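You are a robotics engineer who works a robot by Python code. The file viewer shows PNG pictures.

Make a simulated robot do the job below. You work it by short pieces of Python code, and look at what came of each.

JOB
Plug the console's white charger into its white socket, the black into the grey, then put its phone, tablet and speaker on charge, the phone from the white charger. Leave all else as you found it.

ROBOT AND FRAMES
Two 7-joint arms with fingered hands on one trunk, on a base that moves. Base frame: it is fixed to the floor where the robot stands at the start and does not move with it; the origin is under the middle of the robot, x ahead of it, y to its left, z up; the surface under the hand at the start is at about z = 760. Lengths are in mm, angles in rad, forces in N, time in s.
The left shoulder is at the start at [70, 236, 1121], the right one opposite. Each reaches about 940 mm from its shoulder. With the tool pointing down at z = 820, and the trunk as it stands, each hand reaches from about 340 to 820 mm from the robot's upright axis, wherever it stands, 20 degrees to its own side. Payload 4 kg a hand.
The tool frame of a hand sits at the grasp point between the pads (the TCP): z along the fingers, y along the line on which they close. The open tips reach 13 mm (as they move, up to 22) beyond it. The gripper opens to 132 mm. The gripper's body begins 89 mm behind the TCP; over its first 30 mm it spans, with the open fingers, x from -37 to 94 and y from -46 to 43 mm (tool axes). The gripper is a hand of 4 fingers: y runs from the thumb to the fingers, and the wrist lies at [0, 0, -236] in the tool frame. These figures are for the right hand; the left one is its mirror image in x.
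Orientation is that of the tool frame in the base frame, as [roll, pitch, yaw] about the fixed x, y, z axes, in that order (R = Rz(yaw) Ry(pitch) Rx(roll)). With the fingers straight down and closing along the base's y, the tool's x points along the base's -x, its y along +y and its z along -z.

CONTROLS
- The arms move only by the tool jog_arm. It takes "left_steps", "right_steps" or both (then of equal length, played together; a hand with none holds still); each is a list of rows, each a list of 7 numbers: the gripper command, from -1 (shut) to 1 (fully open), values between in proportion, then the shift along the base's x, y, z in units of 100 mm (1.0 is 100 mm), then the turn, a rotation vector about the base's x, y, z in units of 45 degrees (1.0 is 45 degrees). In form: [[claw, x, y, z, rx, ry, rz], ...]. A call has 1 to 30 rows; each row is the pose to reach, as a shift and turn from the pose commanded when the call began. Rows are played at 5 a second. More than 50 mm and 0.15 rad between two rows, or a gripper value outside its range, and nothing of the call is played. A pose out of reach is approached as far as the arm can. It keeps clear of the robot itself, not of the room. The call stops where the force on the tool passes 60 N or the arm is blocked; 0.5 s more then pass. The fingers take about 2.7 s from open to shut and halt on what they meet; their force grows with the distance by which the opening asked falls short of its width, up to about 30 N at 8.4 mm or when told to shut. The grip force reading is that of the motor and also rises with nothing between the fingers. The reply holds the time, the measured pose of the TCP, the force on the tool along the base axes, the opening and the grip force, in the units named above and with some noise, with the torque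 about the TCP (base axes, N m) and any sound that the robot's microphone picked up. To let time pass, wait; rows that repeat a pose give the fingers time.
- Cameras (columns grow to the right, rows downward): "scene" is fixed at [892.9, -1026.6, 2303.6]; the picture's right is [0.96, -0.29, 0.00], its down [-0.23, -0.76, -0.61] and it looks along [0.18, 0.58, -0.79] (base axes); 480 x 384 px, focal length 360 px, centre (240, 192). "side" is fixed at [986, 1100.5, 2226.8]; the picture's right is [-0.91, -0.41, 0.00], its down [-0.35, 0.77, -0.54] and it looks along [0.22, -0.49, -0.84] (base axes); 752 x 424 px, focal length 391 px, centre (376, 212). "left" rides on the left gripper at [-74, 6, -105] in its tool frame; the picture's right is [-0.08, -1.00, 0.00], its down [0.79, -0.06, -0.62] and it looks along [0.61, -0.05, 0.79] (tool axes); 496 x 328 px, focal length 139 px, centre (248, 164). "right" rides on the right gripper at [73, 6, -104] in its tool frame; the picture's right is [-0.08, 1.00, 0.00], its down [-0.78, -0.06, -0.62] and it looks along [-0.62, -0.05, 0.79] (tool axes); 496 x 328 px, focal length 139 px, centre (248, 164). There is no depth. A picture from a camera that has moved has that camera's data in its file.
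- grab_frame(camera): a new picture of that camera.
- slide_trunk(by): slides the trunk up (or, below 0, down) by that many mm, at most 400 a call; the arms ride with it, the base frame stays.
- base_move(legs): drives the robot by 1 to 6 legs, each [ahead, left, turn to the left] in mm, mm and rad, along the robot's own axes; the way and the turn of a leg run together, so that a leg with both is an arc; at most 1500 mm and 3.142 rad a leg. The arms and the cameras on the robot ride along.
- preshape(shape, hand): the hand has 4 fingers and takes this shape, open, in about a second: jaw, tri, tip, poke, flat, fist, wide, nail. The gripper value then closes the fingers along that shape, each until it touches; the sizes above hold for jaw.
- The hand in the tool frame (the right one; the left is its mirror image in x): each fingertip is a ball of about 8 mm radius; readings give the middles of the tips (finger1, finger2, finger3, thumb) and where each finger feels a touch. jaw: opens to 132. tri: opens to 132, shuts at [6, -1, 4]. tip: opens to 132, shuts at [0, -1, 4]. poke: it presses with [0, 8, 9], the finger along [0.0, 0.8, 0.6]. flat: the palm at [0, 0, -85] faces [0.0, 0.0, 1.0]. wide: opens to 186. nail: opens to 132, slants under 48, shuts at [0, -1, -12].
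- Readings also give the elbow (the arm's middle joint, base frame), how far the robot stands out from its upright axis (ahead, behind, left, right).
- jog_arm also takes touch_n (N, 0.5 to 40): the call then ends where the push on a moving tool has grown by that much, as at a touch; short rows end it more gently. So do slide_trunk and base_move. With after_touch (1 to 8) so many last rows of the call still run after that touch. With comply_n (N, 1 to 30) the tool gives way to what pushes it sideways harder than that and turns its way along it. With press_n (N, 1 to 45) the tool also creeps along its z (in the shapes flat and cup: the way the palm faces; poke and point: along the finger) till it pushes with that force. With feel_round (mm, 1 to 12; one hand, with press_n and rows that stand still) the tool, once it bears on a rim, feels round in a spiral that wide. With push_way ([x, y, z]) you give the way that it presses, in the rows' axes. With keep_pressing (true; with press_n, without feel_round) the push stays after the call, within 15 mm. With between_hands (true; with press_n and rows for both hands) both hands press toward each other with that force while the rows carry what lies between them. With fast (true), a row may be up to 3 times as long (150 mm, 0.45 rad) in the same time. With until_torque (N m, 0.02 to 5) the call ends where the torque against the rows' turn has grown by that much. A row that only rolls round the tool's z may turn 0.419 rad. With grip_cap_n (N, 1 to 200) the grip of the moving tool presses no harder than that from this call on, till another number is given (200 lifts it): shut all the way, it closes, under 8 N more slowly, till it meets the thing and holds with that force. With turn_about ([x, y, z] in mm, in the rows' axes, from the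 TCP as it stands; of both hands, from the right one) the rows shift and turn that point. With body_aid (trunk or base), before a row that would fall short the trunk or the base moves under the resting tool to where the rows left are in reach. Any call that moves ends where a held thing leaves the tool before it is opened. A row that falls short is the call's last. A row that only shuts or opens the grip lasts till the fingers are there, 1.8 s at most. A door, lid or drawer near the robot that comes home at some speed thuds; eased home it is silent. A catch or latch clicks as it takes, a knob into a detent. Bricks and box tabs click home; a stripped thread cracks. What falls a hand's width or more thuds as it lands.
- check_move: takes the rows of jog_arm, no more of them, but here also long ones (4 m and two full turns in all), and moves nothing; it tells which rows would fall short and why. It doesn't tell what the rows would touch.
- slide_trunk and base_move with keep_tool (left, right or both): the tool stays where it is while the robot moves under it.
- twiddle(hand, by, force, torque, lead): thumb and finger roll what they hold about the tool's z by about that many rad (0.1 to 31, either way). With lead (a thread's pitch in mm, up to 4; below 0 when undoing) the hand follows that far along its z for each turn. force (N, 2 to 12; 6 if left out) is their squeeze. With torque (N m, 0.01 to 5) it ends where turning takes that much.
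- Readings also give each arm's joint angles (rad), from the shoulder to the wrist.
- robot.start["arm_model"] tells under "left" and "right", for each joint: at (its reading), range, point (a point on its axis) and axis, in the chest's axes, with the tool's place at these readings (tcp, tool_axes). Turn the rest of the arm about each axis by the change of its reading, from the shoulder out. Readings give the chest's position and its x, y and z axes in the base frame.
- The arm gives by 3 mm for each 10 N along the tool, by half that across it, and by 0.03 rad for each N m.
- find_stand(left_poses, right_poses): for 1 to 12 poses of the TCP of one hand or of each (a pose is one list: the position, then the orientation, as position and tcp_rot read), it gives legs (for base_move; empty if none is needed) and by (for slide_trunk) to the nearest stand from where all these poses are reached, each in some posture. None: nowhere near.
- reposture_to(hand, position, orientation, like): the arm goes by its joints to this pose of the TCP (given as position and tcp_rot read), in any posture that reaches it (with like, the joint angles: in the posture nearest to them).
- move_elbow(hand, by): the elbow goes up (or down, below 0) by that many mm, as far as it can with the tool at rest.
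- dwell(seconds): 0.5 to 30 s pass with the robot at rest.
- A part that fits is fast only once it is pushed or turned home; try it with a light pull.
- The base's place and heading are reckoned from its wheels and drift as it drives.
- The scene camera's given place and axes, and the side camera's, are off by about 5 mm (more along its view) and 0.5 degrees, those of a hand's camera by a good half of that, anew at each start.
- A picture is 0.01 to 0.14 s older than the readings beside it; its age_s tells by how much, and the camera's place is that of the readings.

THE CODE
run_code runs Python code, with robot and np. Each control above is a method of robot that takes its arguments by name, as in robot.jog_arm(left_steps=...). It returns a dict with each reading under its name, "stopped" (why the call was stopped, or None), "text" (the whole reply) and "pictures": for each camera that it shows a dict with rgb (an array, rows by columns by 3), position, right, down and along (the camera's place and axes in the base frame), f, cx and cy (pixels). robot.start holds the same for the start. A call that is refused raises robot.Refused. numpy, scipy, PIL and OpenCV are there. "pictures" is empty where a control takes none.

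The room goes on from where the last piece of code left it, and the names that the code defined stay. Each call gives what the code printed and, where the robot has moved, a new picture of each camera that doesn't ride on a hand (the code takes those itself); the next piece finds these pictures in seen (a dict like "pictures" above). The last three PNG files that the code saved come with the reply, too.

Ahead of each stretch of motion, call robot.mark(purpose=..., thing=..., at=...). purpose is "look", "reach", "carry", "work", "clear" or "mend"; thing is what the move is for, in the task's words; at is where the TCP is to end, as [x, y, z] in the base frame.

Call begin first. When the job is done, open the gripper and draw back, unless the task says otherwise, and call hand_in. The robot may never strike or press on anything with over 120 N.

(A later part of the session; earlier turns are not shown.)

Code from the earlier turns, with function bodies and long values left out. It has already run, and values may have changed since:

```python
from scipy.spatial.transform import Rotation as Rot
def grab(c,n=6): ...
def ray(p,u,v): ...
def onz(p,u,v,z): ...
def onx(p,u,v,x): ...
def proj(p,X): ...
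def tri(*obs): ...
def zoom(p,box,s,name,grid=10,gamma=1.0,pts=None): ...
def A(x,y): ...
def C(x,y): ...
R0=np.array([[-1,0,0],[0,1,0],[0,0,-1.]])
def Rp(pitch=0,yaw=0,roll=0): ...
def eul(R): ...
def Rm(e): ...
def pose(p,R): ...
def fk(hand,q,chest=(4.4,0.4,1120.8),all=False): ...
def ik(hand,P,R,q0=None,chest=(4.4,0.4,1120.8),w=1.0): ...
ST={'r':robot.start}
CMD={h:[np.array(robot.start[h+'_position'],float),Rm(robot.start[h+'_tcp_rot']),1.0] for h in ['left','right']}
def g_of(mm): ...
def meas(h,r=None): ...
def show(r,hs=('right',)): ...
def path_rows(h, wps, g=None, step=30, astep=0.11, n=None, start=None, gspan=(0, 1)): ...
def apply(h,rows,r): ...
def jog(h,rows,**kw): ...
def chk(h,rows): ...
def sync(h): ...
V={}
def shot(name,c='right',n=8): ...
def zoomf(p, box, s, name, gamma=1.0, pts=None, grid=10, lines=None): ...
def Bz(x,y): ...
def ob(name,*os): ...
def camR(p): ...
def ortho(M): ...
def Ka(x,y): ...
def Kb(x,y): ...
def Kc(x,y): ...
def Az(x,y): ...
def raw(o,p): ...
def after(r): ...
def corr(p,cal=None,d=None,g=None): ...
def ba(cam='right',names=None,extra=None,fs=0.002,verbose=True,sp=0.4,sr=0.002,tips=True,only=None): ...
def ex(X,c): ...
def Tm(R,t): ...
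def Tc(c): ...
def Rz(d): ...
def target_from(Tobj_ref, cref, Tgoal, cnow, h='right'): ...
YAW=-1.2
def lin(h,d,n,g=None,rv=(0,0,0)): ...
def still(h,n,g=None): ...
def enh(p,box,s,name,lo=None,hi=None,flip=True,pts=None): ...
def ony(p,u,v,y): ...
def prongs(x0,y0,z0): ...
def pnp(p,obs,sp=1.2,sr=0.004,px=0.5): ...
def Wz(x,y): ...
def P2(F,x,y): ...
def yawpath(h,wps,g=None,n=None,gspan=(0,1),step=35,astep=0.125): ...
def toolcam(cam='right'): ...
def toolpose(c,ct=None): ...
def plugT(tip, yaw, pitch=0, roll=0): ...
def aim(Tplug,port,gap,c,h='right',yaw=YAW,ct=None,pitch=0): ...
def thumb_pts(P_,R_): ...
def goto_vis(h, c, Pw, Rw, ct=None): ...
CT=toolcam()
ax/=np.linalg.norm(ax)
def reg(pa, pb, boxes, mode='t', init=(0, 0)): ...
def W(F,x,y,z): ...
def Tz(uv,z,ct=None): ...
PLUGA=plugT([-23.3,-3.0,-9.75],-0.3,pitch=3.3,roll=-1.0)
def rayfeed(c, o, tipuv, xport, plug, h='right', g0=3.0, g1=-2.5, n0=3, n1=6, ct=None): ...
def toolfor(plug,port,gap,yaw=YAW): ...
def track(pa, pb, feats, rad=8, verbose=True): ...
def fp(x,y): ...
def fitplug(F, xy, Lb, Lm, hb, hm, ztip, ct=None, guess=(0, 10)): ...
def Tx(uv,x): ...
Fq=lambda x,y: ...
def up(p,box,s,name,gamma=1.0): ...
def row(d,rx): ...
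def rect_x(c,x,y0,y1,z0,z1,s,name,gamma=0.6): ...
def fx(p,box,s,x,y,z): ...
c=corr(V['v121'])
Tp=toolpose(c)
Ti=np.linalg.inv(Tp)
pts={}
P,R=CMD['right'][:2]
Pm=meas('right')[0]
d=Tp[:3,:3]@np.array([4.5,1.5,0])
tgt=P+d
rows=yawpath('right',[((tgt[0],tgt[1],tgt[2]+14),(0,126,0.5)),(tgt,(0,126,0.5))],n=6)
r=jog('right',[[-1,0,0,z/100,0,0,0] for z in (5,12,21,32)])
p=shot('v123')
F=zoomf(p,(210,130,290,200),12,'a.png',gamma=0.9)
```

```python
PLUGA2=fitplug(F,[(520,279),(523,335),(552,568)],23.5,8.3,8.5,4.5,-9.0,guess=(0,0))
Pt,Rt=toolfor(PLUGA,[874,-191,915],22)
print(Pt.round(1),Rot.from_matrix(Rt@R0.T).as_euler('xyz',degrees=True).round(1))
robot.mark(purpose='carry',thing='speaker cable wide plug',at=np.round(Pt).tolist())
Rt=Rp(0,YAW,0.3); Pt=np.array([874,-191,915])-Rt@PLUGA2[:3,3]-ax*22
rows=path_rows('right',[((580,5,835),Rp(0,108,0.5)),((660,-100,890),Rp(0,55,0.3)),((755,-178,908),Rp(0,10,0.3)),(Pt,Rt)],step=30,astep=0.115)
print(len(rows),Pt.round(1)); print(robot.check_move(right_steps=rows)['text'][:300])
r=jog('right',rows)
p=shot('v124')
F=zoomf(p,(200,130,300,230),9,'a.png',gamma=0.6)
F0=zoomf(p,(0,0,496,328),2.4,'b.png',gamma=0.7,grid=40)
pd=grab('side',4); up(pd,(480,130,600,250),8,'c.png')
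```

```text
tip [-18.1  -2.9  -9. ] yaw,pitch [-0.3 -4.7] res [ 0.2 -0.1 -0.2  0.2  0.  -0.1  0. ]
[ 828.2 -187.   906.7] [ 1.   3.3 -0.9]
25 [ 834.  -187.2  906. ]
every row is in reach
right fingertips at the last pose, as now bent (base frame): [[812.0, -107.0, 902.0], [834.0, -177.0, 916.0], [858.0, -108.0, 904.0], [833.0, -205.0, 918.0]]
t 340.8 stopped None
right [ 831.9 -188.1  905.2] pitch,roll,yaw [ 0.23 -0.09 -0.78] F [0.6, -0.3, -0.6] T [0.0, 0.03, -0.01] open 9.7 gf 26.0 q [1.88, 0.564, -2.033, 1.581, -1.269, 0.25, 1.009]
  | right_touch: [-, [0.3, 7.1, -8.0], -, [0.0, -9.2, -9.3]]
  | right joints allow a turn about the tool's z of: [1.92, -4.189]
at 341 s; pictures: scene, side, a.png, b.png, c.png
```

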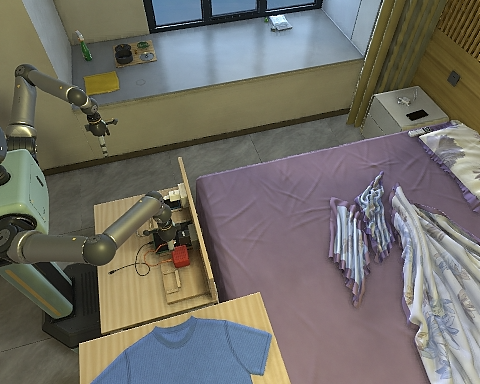

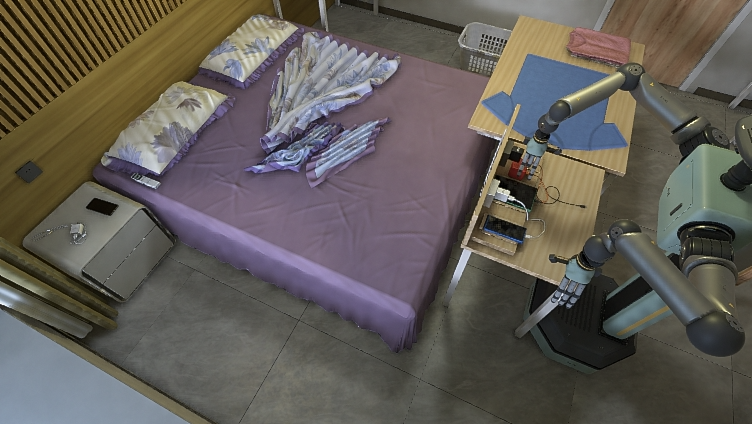

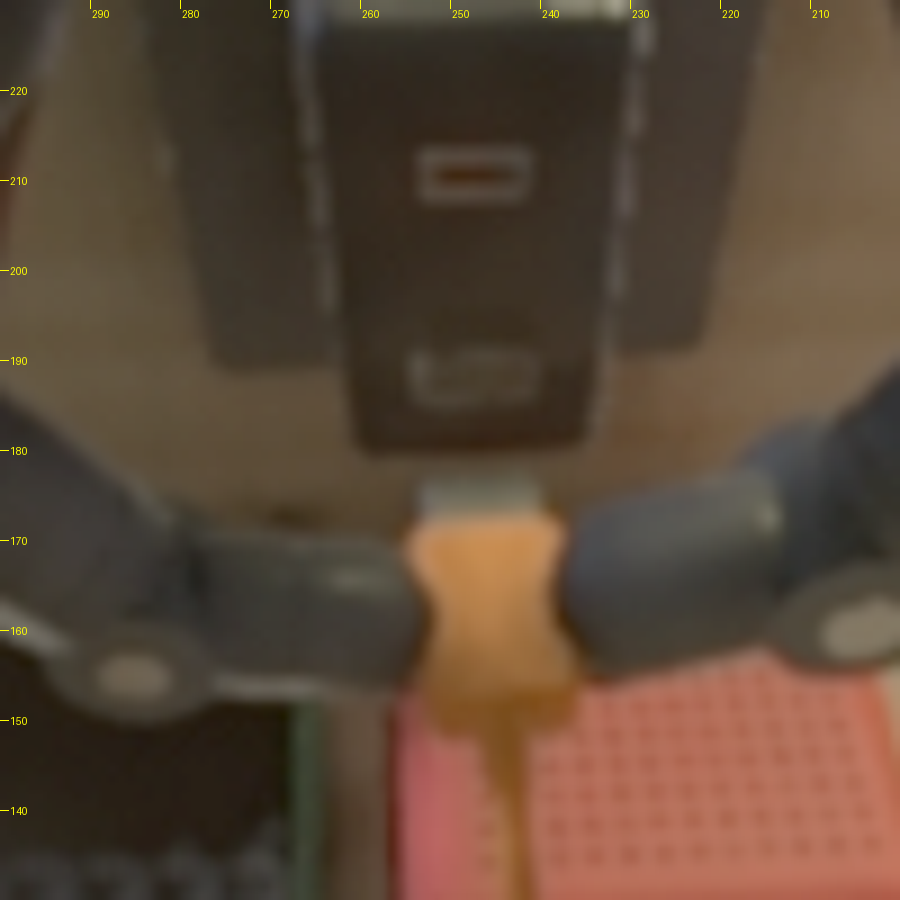

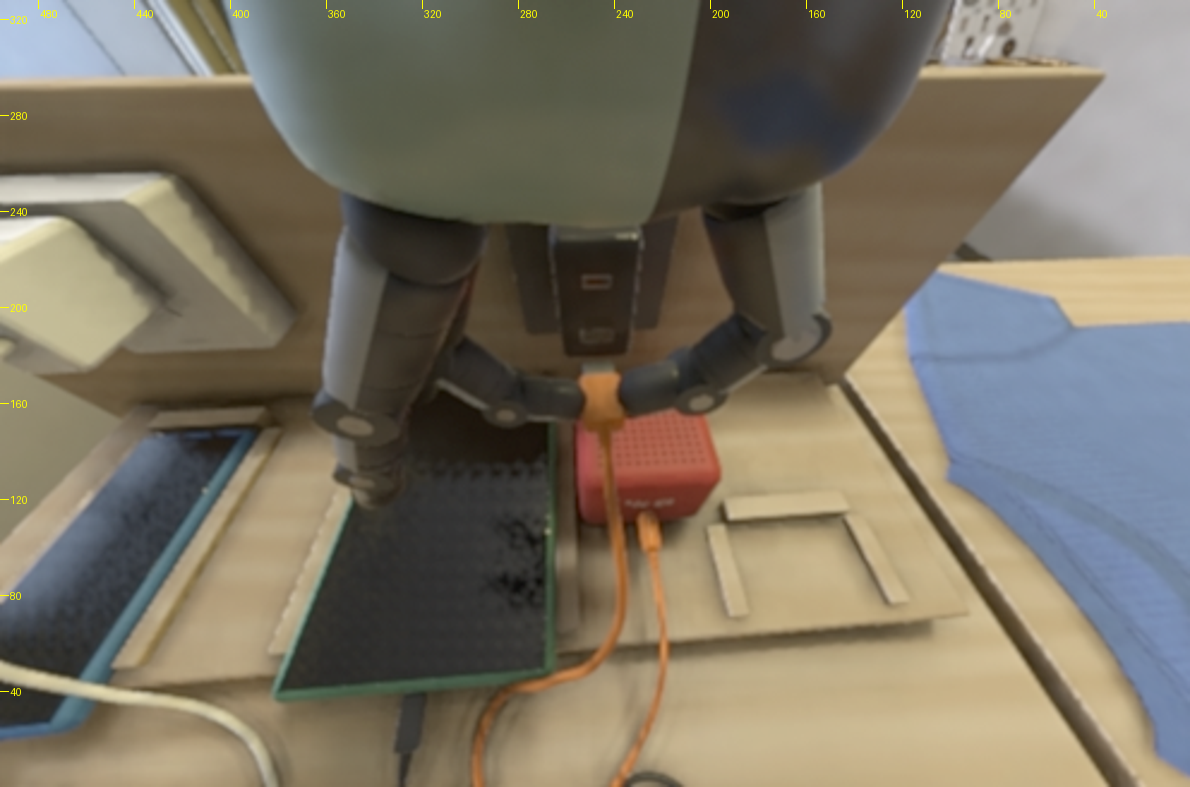

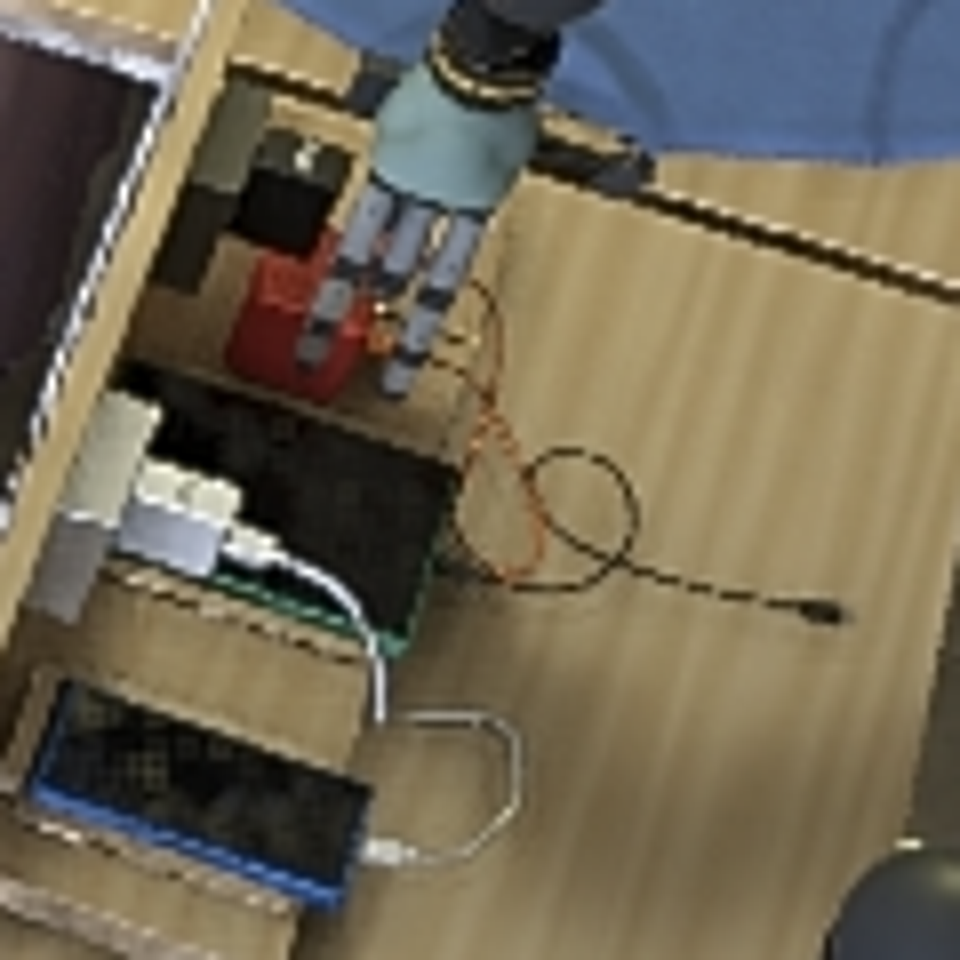

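```python
c=corr(V['v124']); c15=corr(V['v115'])
oA=F(475,376); oC=F(475,175)
pA15=proj(c15,np.array([875+0.021*4.6,-188.4,913.5])); pC15=proj(c15,np.array([875+0.021*4.6,-188.1,942.8]))
print(tri((c,*oA[1:]),(c15,*pA15))); print(tri((c,*oC[1:]),(c15,*pC15)))
for x in (870,872,874,876): print(x,onx(c,*oA[1:],x).round(1),onx(c,*oC[1:],x).round(1),onx(c15,*pA15,x).round(1),onx(c15,*pC15,x).round(1))
for zt in (-8,-9,-10): PL=fitplug(F,[(481,474),(485,519),(503,694)],23.5,8.3,8.5,4.5,zt,guess=(0,0))
rect_x(c,873,-165,-225,890,970,11,'a.png')
Fz=zoomf(V['v124'],(228,140,268,200),16,'b.png',gamma=0.6)
print(toolpose(c).round(3))
```

```text
(array([ 871.11467659, -192.81897638,  913.3192591 ]), [[0.4, -0.5], [0.3, 1.4]])
(array([ 870.96137394, -192.59389152,  941.18783457]), [[0.5, -0.6], [1.0, 2.0]])
870 [ 870.  -193.1  915. ] [ 870.  -192.9  942.4] [ 870.  -193.1  912.8] [ 870.  -192.8  940.4]
872 [ 872.  -193.3  913.3] [ 872.  -193.1  941.1] [ 872.  -191.3  913.1] [ 872.  -191.   941.4]
874 [ 874.  -193.5  911.5] [ 874.  -193.3  939.8] [ 874.  -189.4  913.3] [ 874.  -189.1  942.3]
876 [ 876.  -193.7  909.7] [ 876.  -193.5  938.5] [ 876.  -187.6  913.6] [ 876.  -187.3  943.2]
tip [-19.8  -3.2  -8. ] yaw,pitch [-0.7 -2.9] res [ 0.1 -0.2 -0.1  0.3  0.  -0.1  0. ]
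tip [-18.8  -3.1  -9. ] yaw,pitch [-0.8 -3.6] res [ 0.1 -0.2 -0.1  0.3  0.  -0.1  0. ]
tip [-17.8  -3.1 -10. ] yaw,pitch [-0.9 -4.3] res [ 0.1 -0.2 -0.1  0.4  0.  -0.1  0. ]
[[-1.00000e+00  1.30000e-02  6.00000e-03  8.32662e+02]
 [ 1.30000e-02  1.00000e+00 -1.00000e-03 -1.88678e+02]
 [-6.00000e-03 -1.00000e-03 -1.00000e+00  9.05567e+02]
 [ 0.00000e+00  0.00000e+00  0.00000e+00  1.00000e+00]]
at 341 s; pictures: a.png, b.png
```

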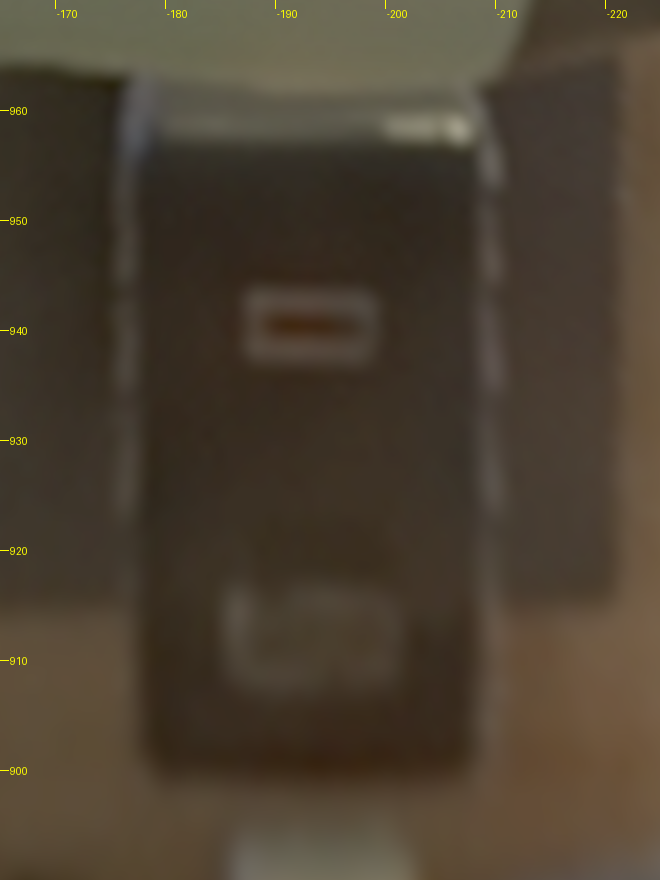

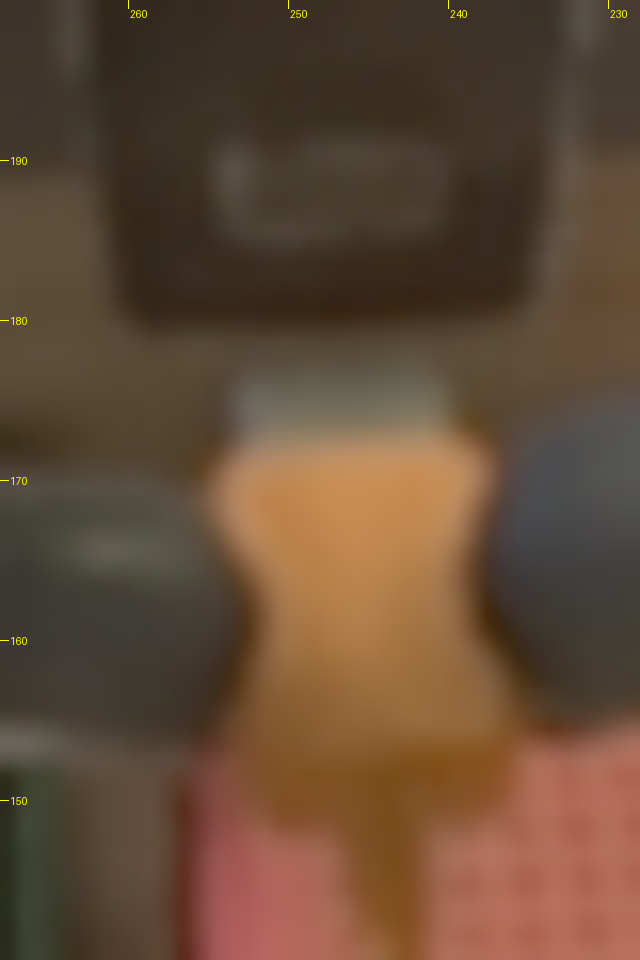

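```python
F22=zoomf(V['v122'],(228,140,268,200),16,'a.png',gamma=0.9)
F23=zoomf(V['v123'],(228,140,268,200),16,'b.png',gamma=0.9)
def prof(p,u0,u1,v0,v1):
    a=p['rgb'][v0:v1,u0:u1].astype(float).mean(1)
    return a
for nm,(u0,u1) in (('v122',(249,253)),('v123',(248,251)),('v124',(248,251))):
    a=prof(V[nm],u0,u1,144,182)
    print(nm); print(' '.join(f"{144+i}:{int(x[0])}/{int(x[2])}" for i,x in enumerate(a)))
```

```text
v122
144:80/45 145:76/40 146:79/37 147:89/32 148:101/23 149:110/13 150:121/11 151:140/20 152:154/29 153:153/28 154:149/24 155:146/22 156:145/22 157:144/21 158:144/21 159:143/21 160:144/20 161:145/20 162:145/21 163:145/20 164:146/21 165:146/20 166:147/20 167:147/20 168:148/20 169:149/22 170:151/30 171:145/44 172:115/45 173:85/45 174:75/51 175:73/53 176:78/55 177:90/62 178:99/66 179:102/66 180:102/65 181:102/66
v123
144:118/77 145:120/76 146:125/70 147:132/57 148:136/38 149:141/25 150:150/23 151:158/30 152:157/32 153:146/26 154:141/23 155:139/22 156:137/21 157:134/22 158:132/22 159:130/22 160:129/23 161:129/24 162:132/25 163:137/26 164:141/25 165:143/24 166:144/22 167:145/22 168:146/23 169:146/26 170:145/37 171:134/50 172:103/50 173:81/51 174:77/57 175:79/58 176:87/62 177:97/66 178:100/65 179:100/63 180:100/63 181:100/63
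v124
144:136/44 145:134/44 146:128/42 147:110/32 148:90/17 149:81/11 150:80/10 151:80/9 152:83/12 153:85/14 154:87/15 155:90/17 156:93/18 157:100/21 158:107/24 159:115/27 160:120/29 161:125/31 162:132/33 163:139/34 164:145/35 165:149/34 166:153/34 167:155/33 168:158/34 169:159/37 170:156/46 171:139/55 172:109/55 173:82/50 174:67/47 175:57/40 176:49/31 177:44/23 178:40/18 179:29/10 180:20/4 181:20/5
at 341 s; pictures: a.png, b.png
```

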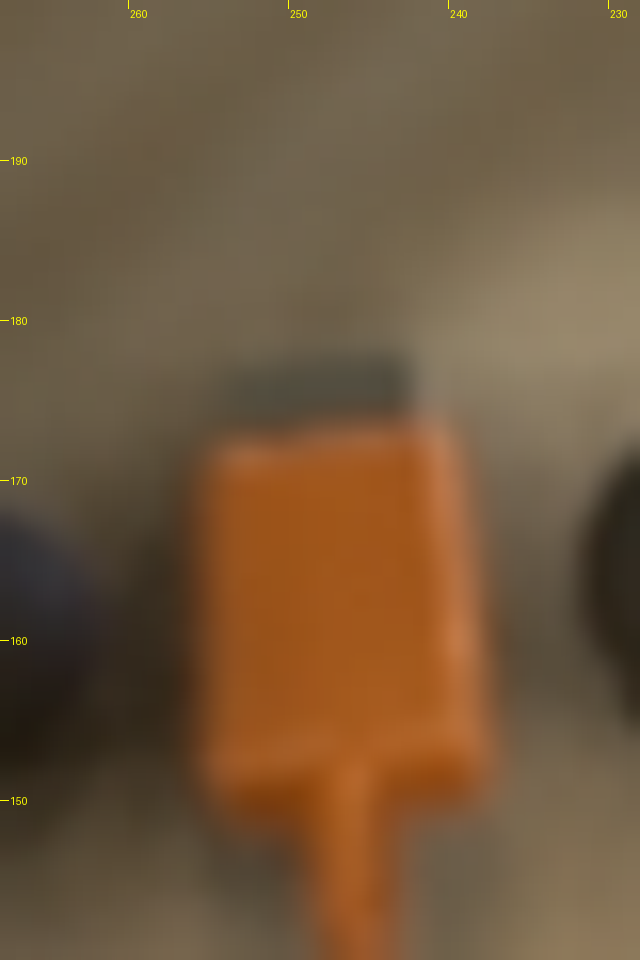

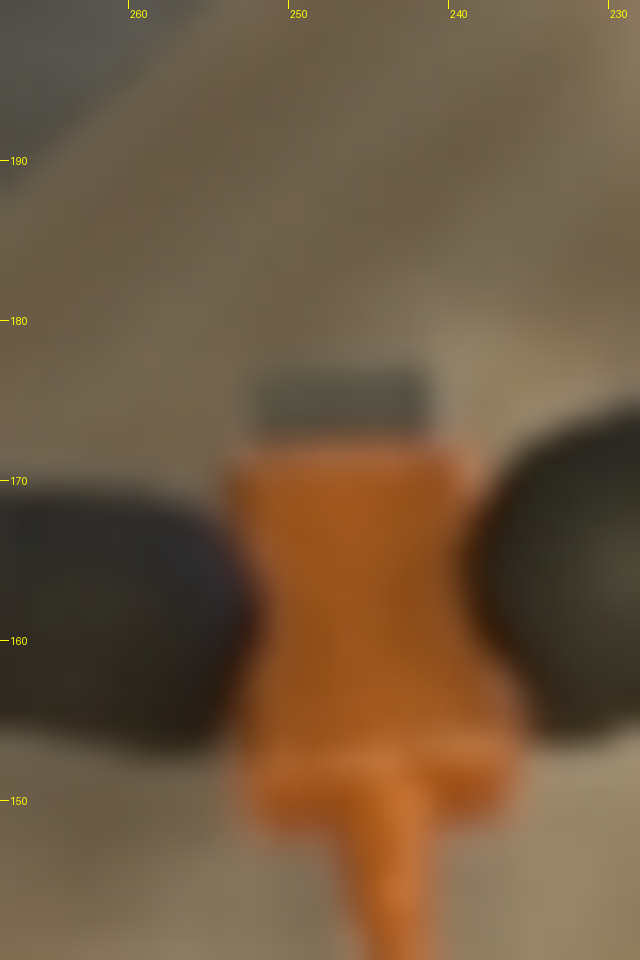

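```python
tipT=Tz((246.7,177.2),-8.2-2.25); tipT[2]+=2.25; print(tipT)
PLUGA2=plugT(tipT,-0.7,0,0)
tipuvA=proj(CT,tipT); print(tipuvA)
portA=onx(c,*oA[1:],871)
Pt,Rt,e=aim(PLUGA2,portA,5.5,c)
robot.mark(purpose='carry',thing='speaker cable wide plug',at=np.round(Pt).tolist())
r=jog('right',path_rows('right',[(Pt,Rt)],n=5))
p=shot('v125')
x,Wp=reg(V['v124'],p,[(238,203,258,218),(228,196,236,222),(260,196,270,222)],'s',init=(0,-7)); print(x,'C',Wp(*oC[1:]),'A',Wp(*oA[1:]))
c=corr(p); print('pred C',proj(c,onx(corr(V['v124']),*oC[1:],871)),'pred A',proj(c,portA))
F=zoomf(p,(222,150,274,220),14,'a.png',gamma=0.6)
```

```text
[-19.81705501  -3.13328873  -8.2       ]
[246.71864128 175.65460373]
port - tip (along, left, up) [18.63 -0.76  0.26] plug rpy [-0.1 -0.3 -1.5] tool [ 832.7 -188.7  905.6]
t 342.1 stopped None
right [ 847.9 -189.3  905.9] pitch,roll,yaw [-0.23  0.09 -0.78] F [-0.2, 0.1, 0.0] T [0.02, -0.05, 0.01] open 9.7 gf 25.5 q [1.869, 0.531, -2.04, 1.501, -1.272, 0.281, 0.962]
  | right_touch: [-, [0.8, 6.7, -7.8], -, [-0.1, -9.3, -8.7]]
  | right joints allow a turn about the tool's z of: [2.094, -4.189]
[-0.47574089 -6.22341399  0.02227427  0.10307093  0.01850442] C [246.50181885 204.3913777 ] A [246.91508422 179.7561269 ]
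pred C [246.13068636 200.98866515] pred A [246.23866608 178.88901802]
at 342 s; pictures: scene, side, a.png
```

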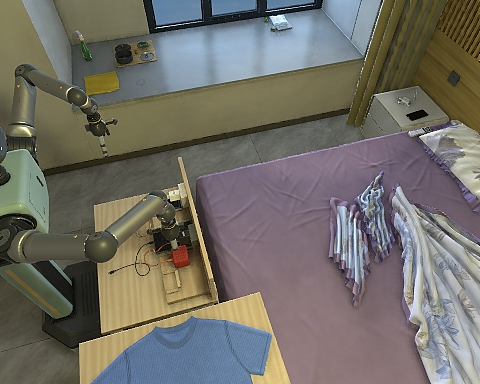

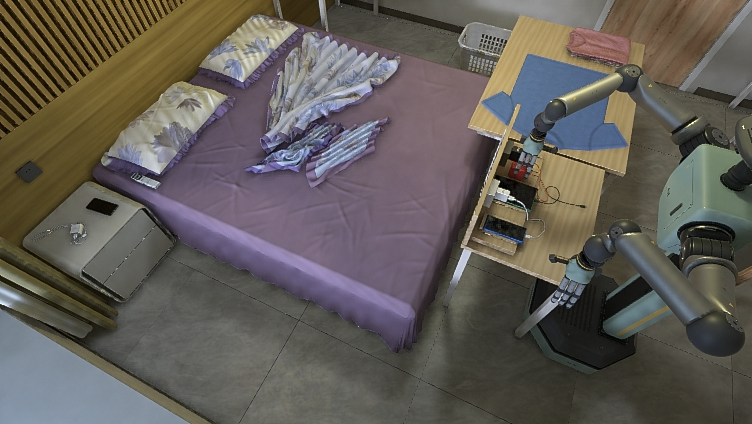

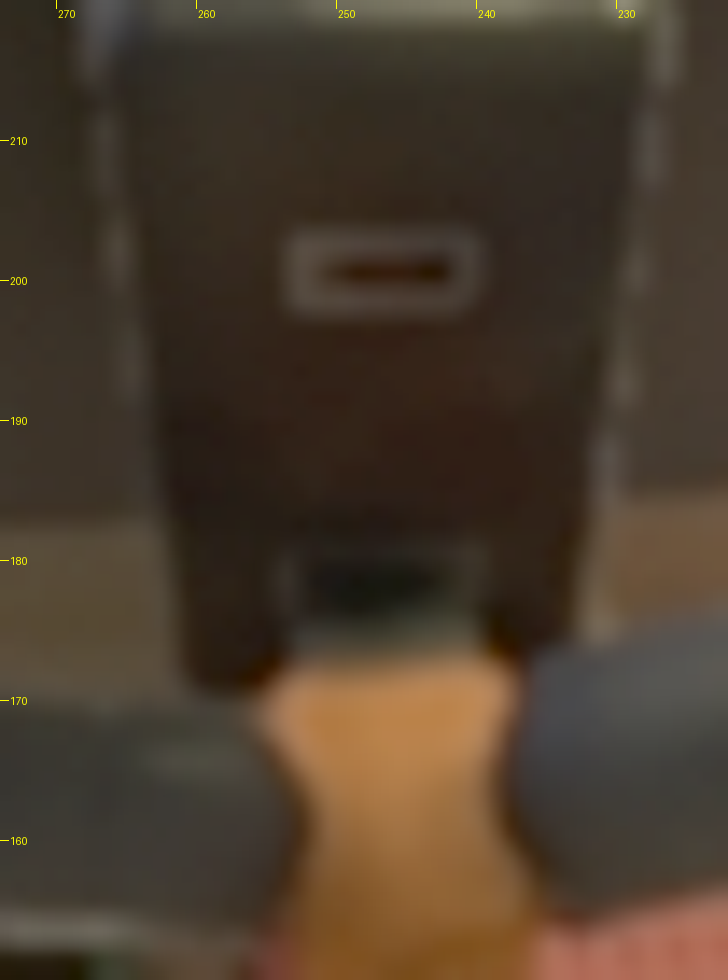

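```python
robot.mark(purpose='work',thing='speaker cable wide plug into the black charger',at=[857,-189,906])
rows=rayfeed(c,(None,246.7,178.5),tipuvA,871,PLUGA2,g0=1.8,g1=-1.5,n0=2,n1=4)
r=jog('right',rows,touch_n=1.8)
p=shot('v126'); c=corr(p)
F=zoomf(p,(222,150,274,220),14,'a.png',gamma=0.6)
```

```text
tip [-19.8  -3.1  -8.2] port-tip [ 4.37 -0.42 -0.41] ray [ 1.   -0.1  -1.08] a [ 2.57 -0.24  1.53] b [ 5.86 -0.57 -2.03]
t 343.4 stopped stopped in row 4 (right hand): the force on the tool changed by as much as was asked; the commanded pose now lies on the row's line, as far along as the tool got
right [ 849.5 -188.8  908.5] pitch,roll,yaw [-0.23  0.09 -0.78] F [-0.7, 0.2, -0.7] T [0.0, 0.0, 0.02] open 9.8 gf 25.9 q [1.871, 0.527, -2.04, 1.491, -1.276, 0.284, 0.956]
  | right_touch: [-, [0.2, 7.0, -7.3], -, [0.1, -8.0, -8.9]]
  | right joints allow a turn about the tool's z of: [2.094, -4.189]
  | stopped in row 4 (right hand): the force on the tool changed by as much as was asked; the commanded pose now lies on the row's line, as far along as the tool got
at 343 s; pictures: scene, side, a.png
```

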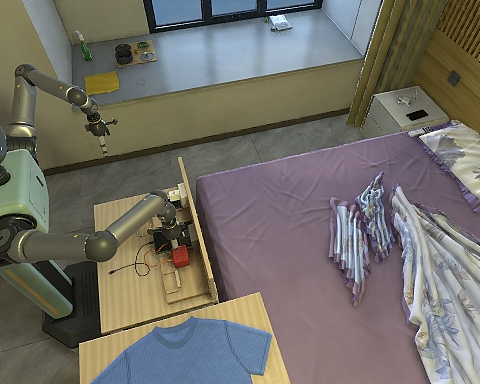

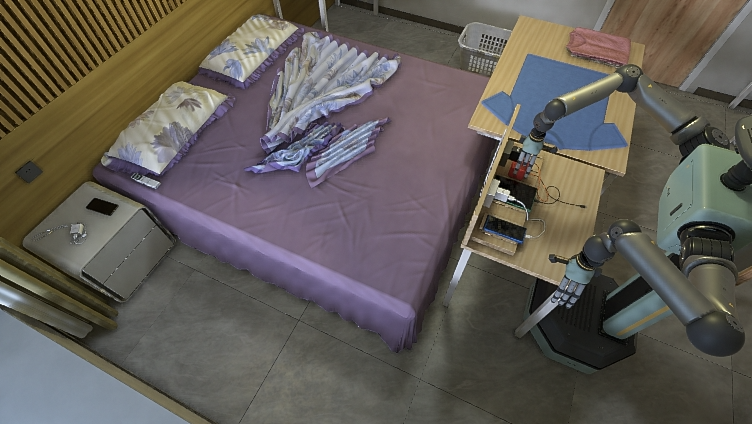

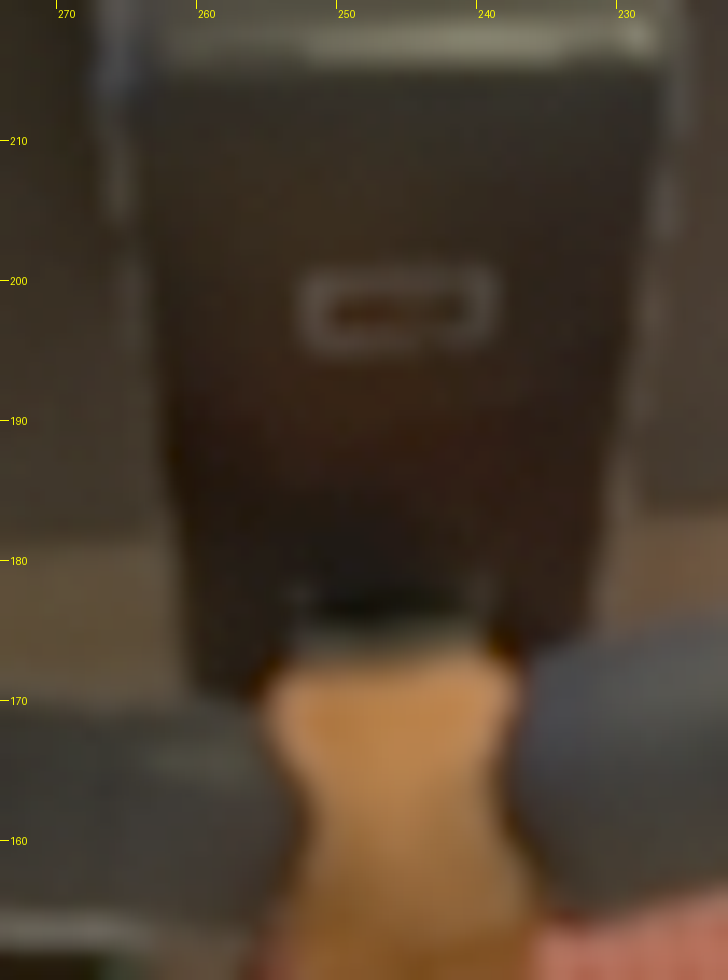

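```python
rows=[[-1,0,-0.007,0,0,0,0]]+[[-1,*((ax*d+np.array([0,-0.7,0]))/100).tolist(),0,0,0] for d in (1.5,3,4.5,6)]
rows.append(rows[-1])
r=jog('right',rows,touch_n=13)
p=shot('v127'); c=corr(p)
F=zoomf(p,(222,150,274,220),14,'a.png',gamma=0.6)
```

```text
t 344.8 stopped None
right [ 852.3 -189.8  906.2] pitch,roll,yaw [-0.4   0.03 -0.72] F [-7.5, -0.4, -0.4] T [0.0, -0.05, -0.02] open 9.7 gf 26.7 q [1.866, 0.517, -2.042, 1.466, -1.278, 0.291, 0.942]
  | right_touch: [-, [-0.1, 7.4, -8.2], -, [0.1, -9.0, -9.5]]
  | right joints allow a turn about the tool's z of: [2.094, -4.189]
at 345 s; pictures: scene, side, a.png
```

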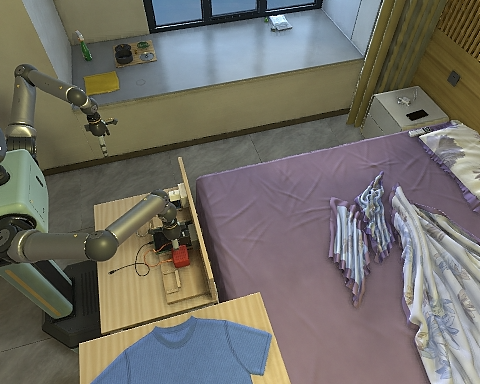

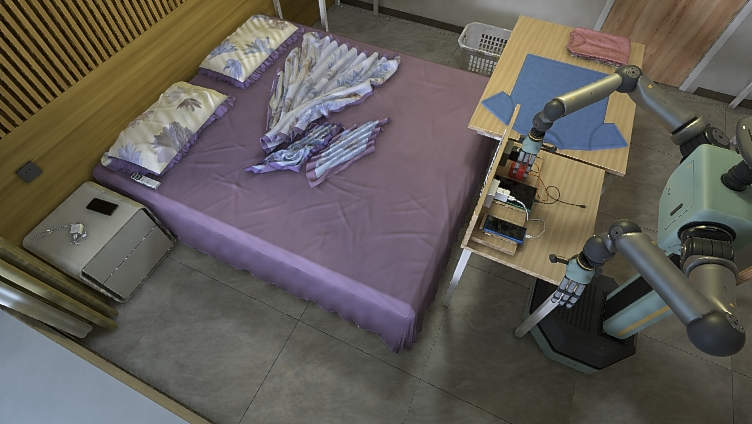

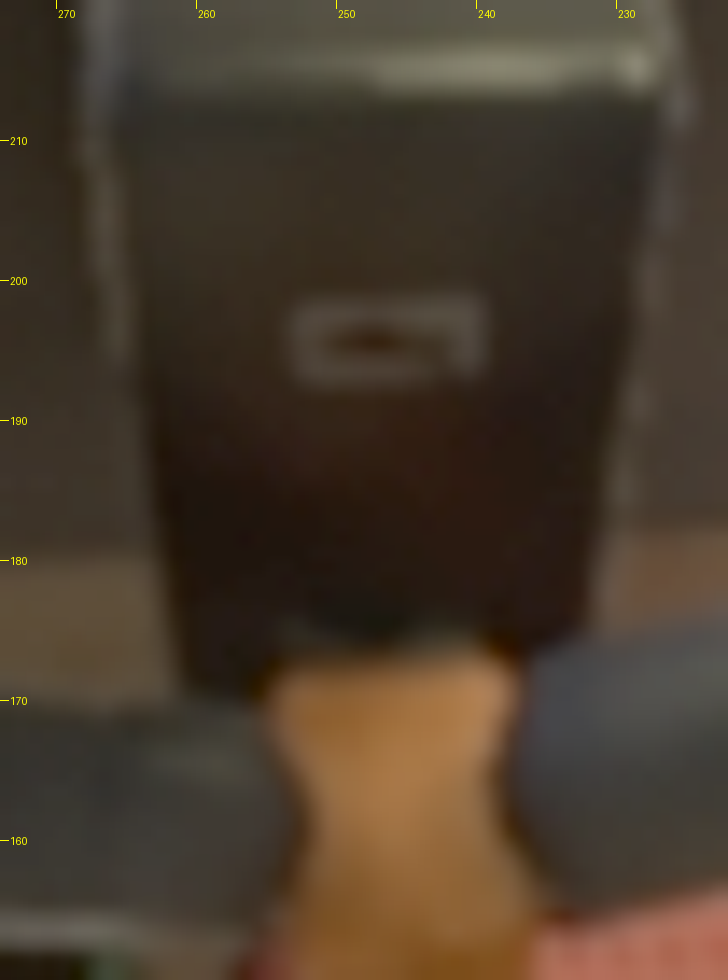

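```python
r=jog('right',lin('right',ax*3,2)+[[-1,*(ax*3/100).tolist(),0,0,0]]*2)
print('heard' in r['text'], r['text'][-120:])
p=shot('v128'); c=corr(p)
x,Wp=reg(V['v127'],p,[(237,190,256,202)],'t',init=(0,-1)); print(x)
F=zoomf(p,(222,150,274,220),14,'a.png',gamma=0.6)
```

```text
t 345.7 stopped None
right [ 854.4 -189.9  907.1] pitch,roll,yaw [-0.46 -0.03 -0.78] F [-10.8, -0.1, 1.4] T [0.0, -0.1, -0.01] open 9.3 gf 25.7 q [1.866, 0.51, -2.044, 1.45, -1.279, 0.297, 0.934]
  | left_mean force: [0.31, -0.49, 0.02]
  | right_mean force: [-11.71, -0.26, 0.75]
  | right_touch: [-, [0.5, 6.8, -8.7], -, [-0.6, -9.6, -10.9]]
  | right joints allow a turn about the tool's z of: [2.094, -4.189]
False chest position: [256.2, 22.6, 1210.8]
chest axes: [[1.0, -0.001, -0.0017], [0.001, 1.0, -0.0007], [0.0017, 0.0007, 1.0]]
[-0.52895957 -2.8156118  -0.01712802  0.          0.        ]
at 346 s; pictures: scene, side, a.png
```

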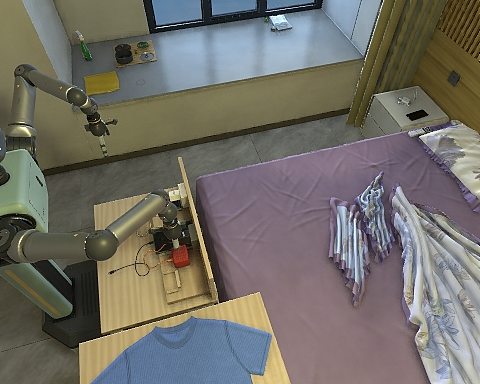

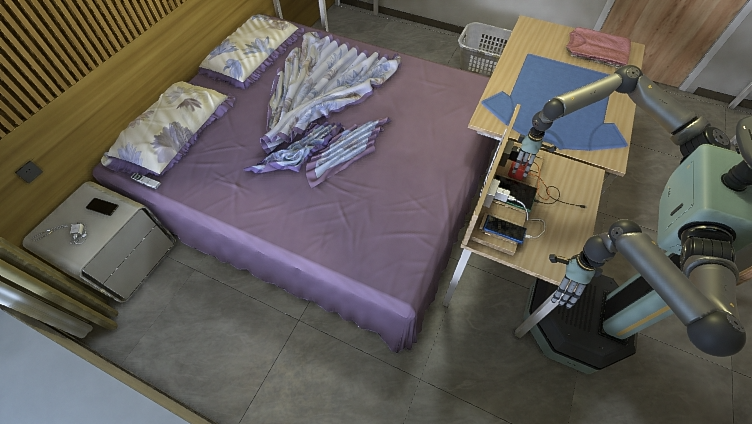

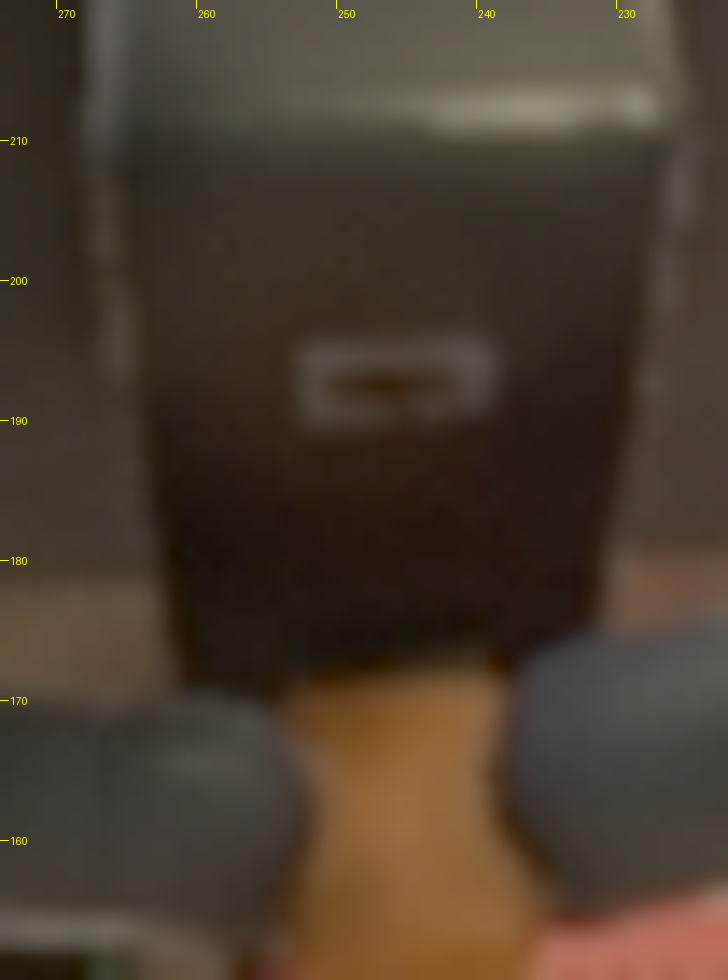

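```python
F=zoomf(V['v128'],(226,135,268,190),17,'a.png',gamma=0.45)
F1=zoomf(V['v127'],(226,135,268,190),17,'b.png',gamma=0.45)
pd=grab('side',8); up(pd,(495,145,545,195),18,'c.png',gamma=0.7)
print(ST['r']['right_fingertips'])
```

```text
[[22.8, 81.4, 3.3], [0.6, 11.5, -10.8], [-23.2, 79.9, 2.4], [0.1, -15.2, -12.7]]
at 346 s; pictures: a.png, b.png, c.png
```

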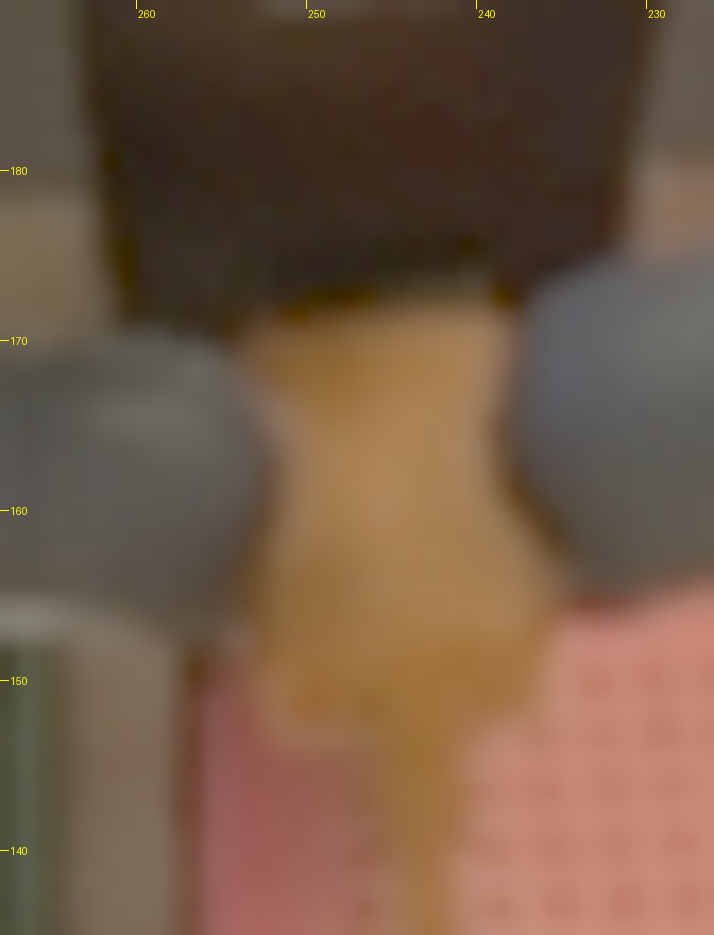

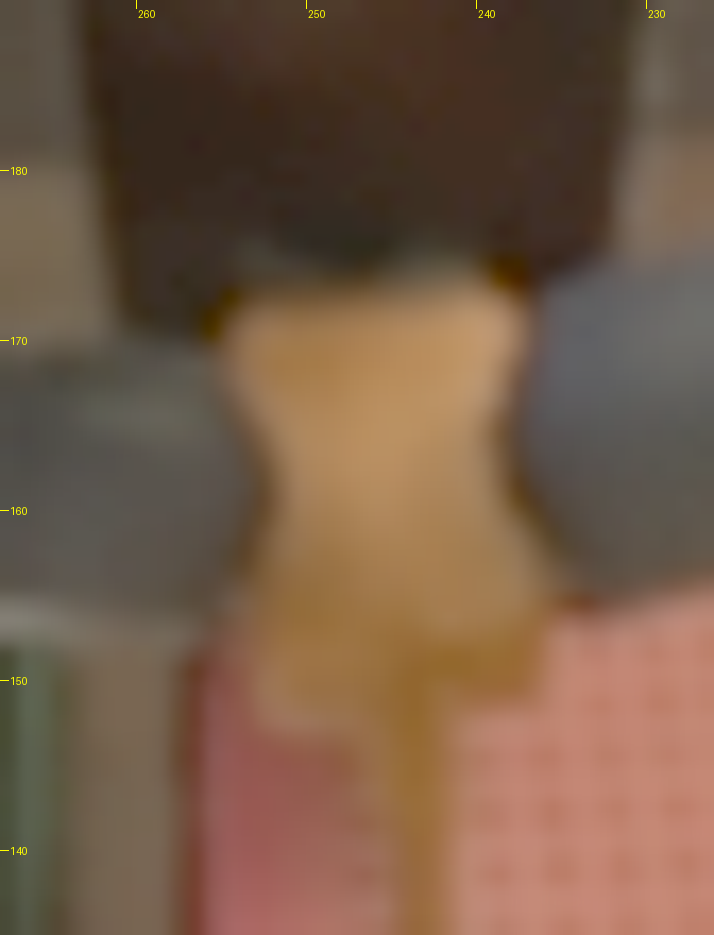

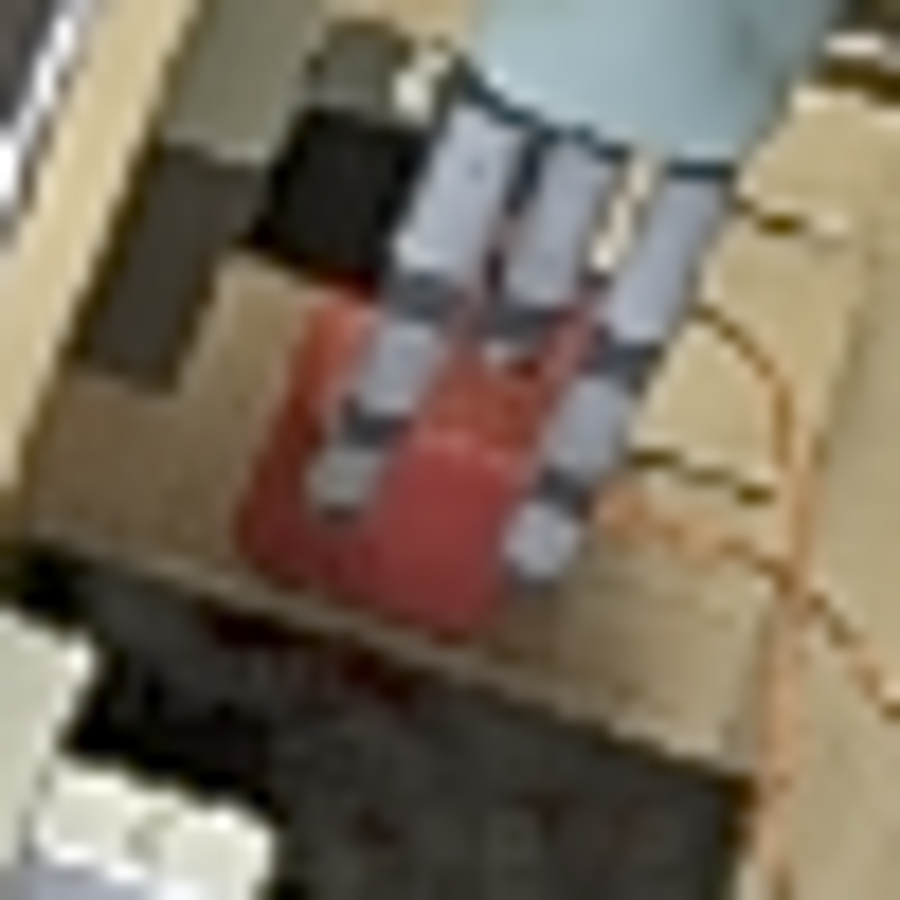

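```python
F=zoomf(V['v126'],(0,0,496,328),2.4,'a.png',gamma=0.7,grid=20)
c6=corr(V['v126'])
def ft(P_,kind,rr=7):
    u,v=proj(c6,np.array(P_,float)); return (u,v,kind,rr)
feats=[(245.6,197.9,('x',871),8),(229,215,('x',872),5),(264,214,('x',872),5),
       ft([819,-352,800.4],800.4),ft([819,-283,800.4],800.4),ft([925,2.6,872.3],('x',925)),ft([925,2.8,959],('x',925)),ft([772,-275,791.5],791.5),ft([772,-360,791.5],791.5),ft([751,-10,798],798),ft([751,-168,798],798)]
feats=[f for f in feats if 6<f[0]<490 and 6<f[1]<322]; print([(round(f[0]),round(f[1])) for f in feats])
for nm in ('v125','v127','v128'):
    cc=track(V['v126'],V[nm],feats); T=toolpose(cc); print(nm,(T[:3,3]-toolpose(c6)[:3,3]).round(2),(T@np.r_[PLUGA2[:3,3],1]-toolpose(c6)@np.r_[PLUGA2[:3,3],1])[:3].round(2))
```

```text
[(246, 198), (229, 215), (264, 214), (138, 106), (183, 102), (386, 176), (458, 239), (178, 62), (117, 68), (405, 13), (259, 29)]
track [-0.41 -0.79 -0.41] [-0.14  0.05  0.04] rms 0.297
v125 [-2.28 -0.49 -1.07] [-2.29 -0.51 -1.05]
track [-0.12 -0.72 -0.52] [ 0.06 -0.07 -0.03] rms 0.237
v127 [ 2.76 -0.9  -0.03] [ 2.8  -0.86 -0.11]
track [-0.04  0.7   0.26] [ 0.24 -0.04 -0.18] rms 0.412
v128 [ 5.34 -1.07  0.98] [ 5.39 -1.05  0.86]
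at 346 s; pictures: a.png
```

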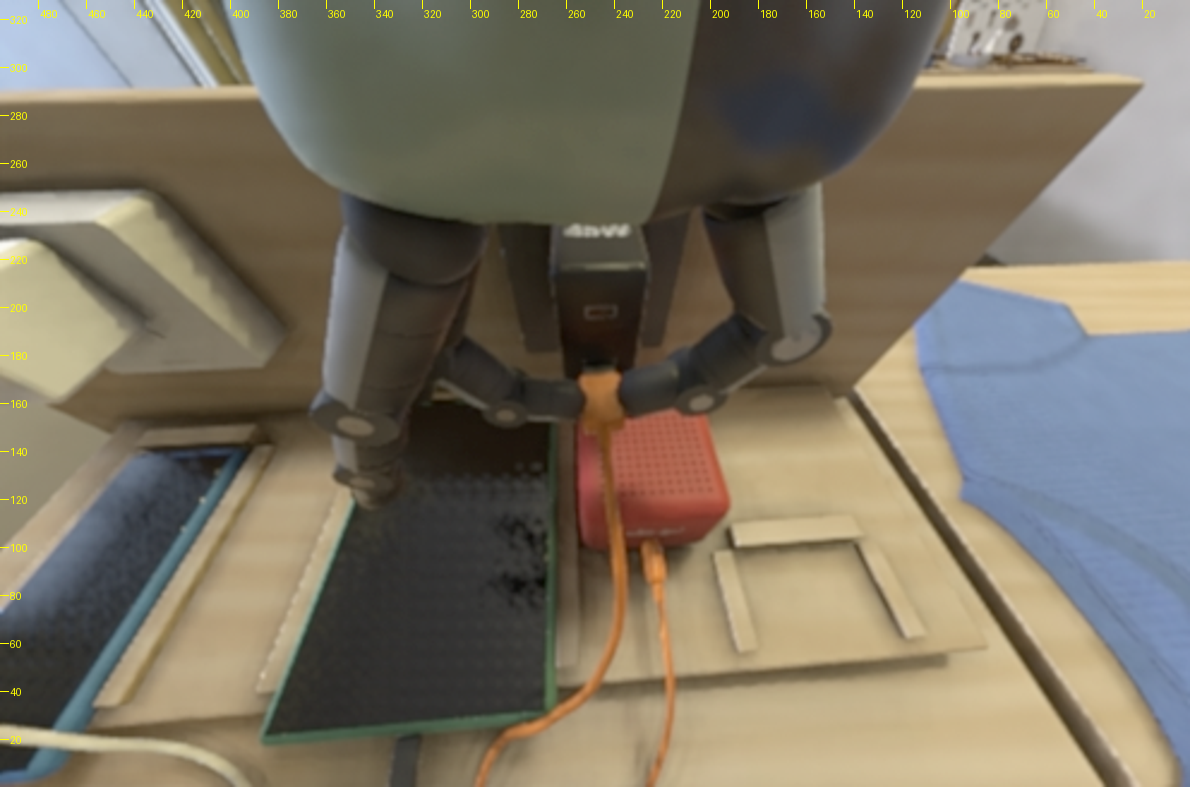

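```python
r=jog('right',lin('right',-ax*4.6,2)+[[-1,*(-ax*4.6/100).tolist(),0,0,0]]*3)
p=shot('v129'); cc=track(V['v126'],p,feats); T=toolpose(cc); print((T[:3,3]-toolpose(c6)[:3,3]).round(2))
F=zoomf(V['v129'],(226,135,268,190),17,'a.png',gamma=0.45)
pd=grab('side',8); V['d129']=pd; up(pd,(510,160,610,230),10,'b.png')
ps=grab('scene',8); V['s129']=ps; up(ps,(95,235,185,295),11,'c.png')
```

```text
t 346.9 stopped None
right [ 854.1 -189.9  907.3] pitch,roll,yaw [-0.23  0.03 -0.78] F [-1.2, -0.6, -1.0] T [0.04, -0.03, 0.0] open 9.2 gf 25.5 q [1.868, 0.52, -2.04, 1.466, -1.279, 0.29, 0.942]
  | left_mean force: [0.15, -0.09, 0.11]
  | right_mean force: [-2.2, -0.7, -0.1]
  | right_touch: [-, [0.1, 7.9, -8.7], -, [-0.7, -8.8, -11.5]]
  | right joints allow a turn about the tool's z of: [2.094, -4.189]
track [ 0.37 -0.55 -0.6 ] [ 0.08  0.08 -0.05] rms 0.444
[ 4.98 -1.09  1.04]
at 347 s; pictures: scene, side, a.png, b.png, c.png
```

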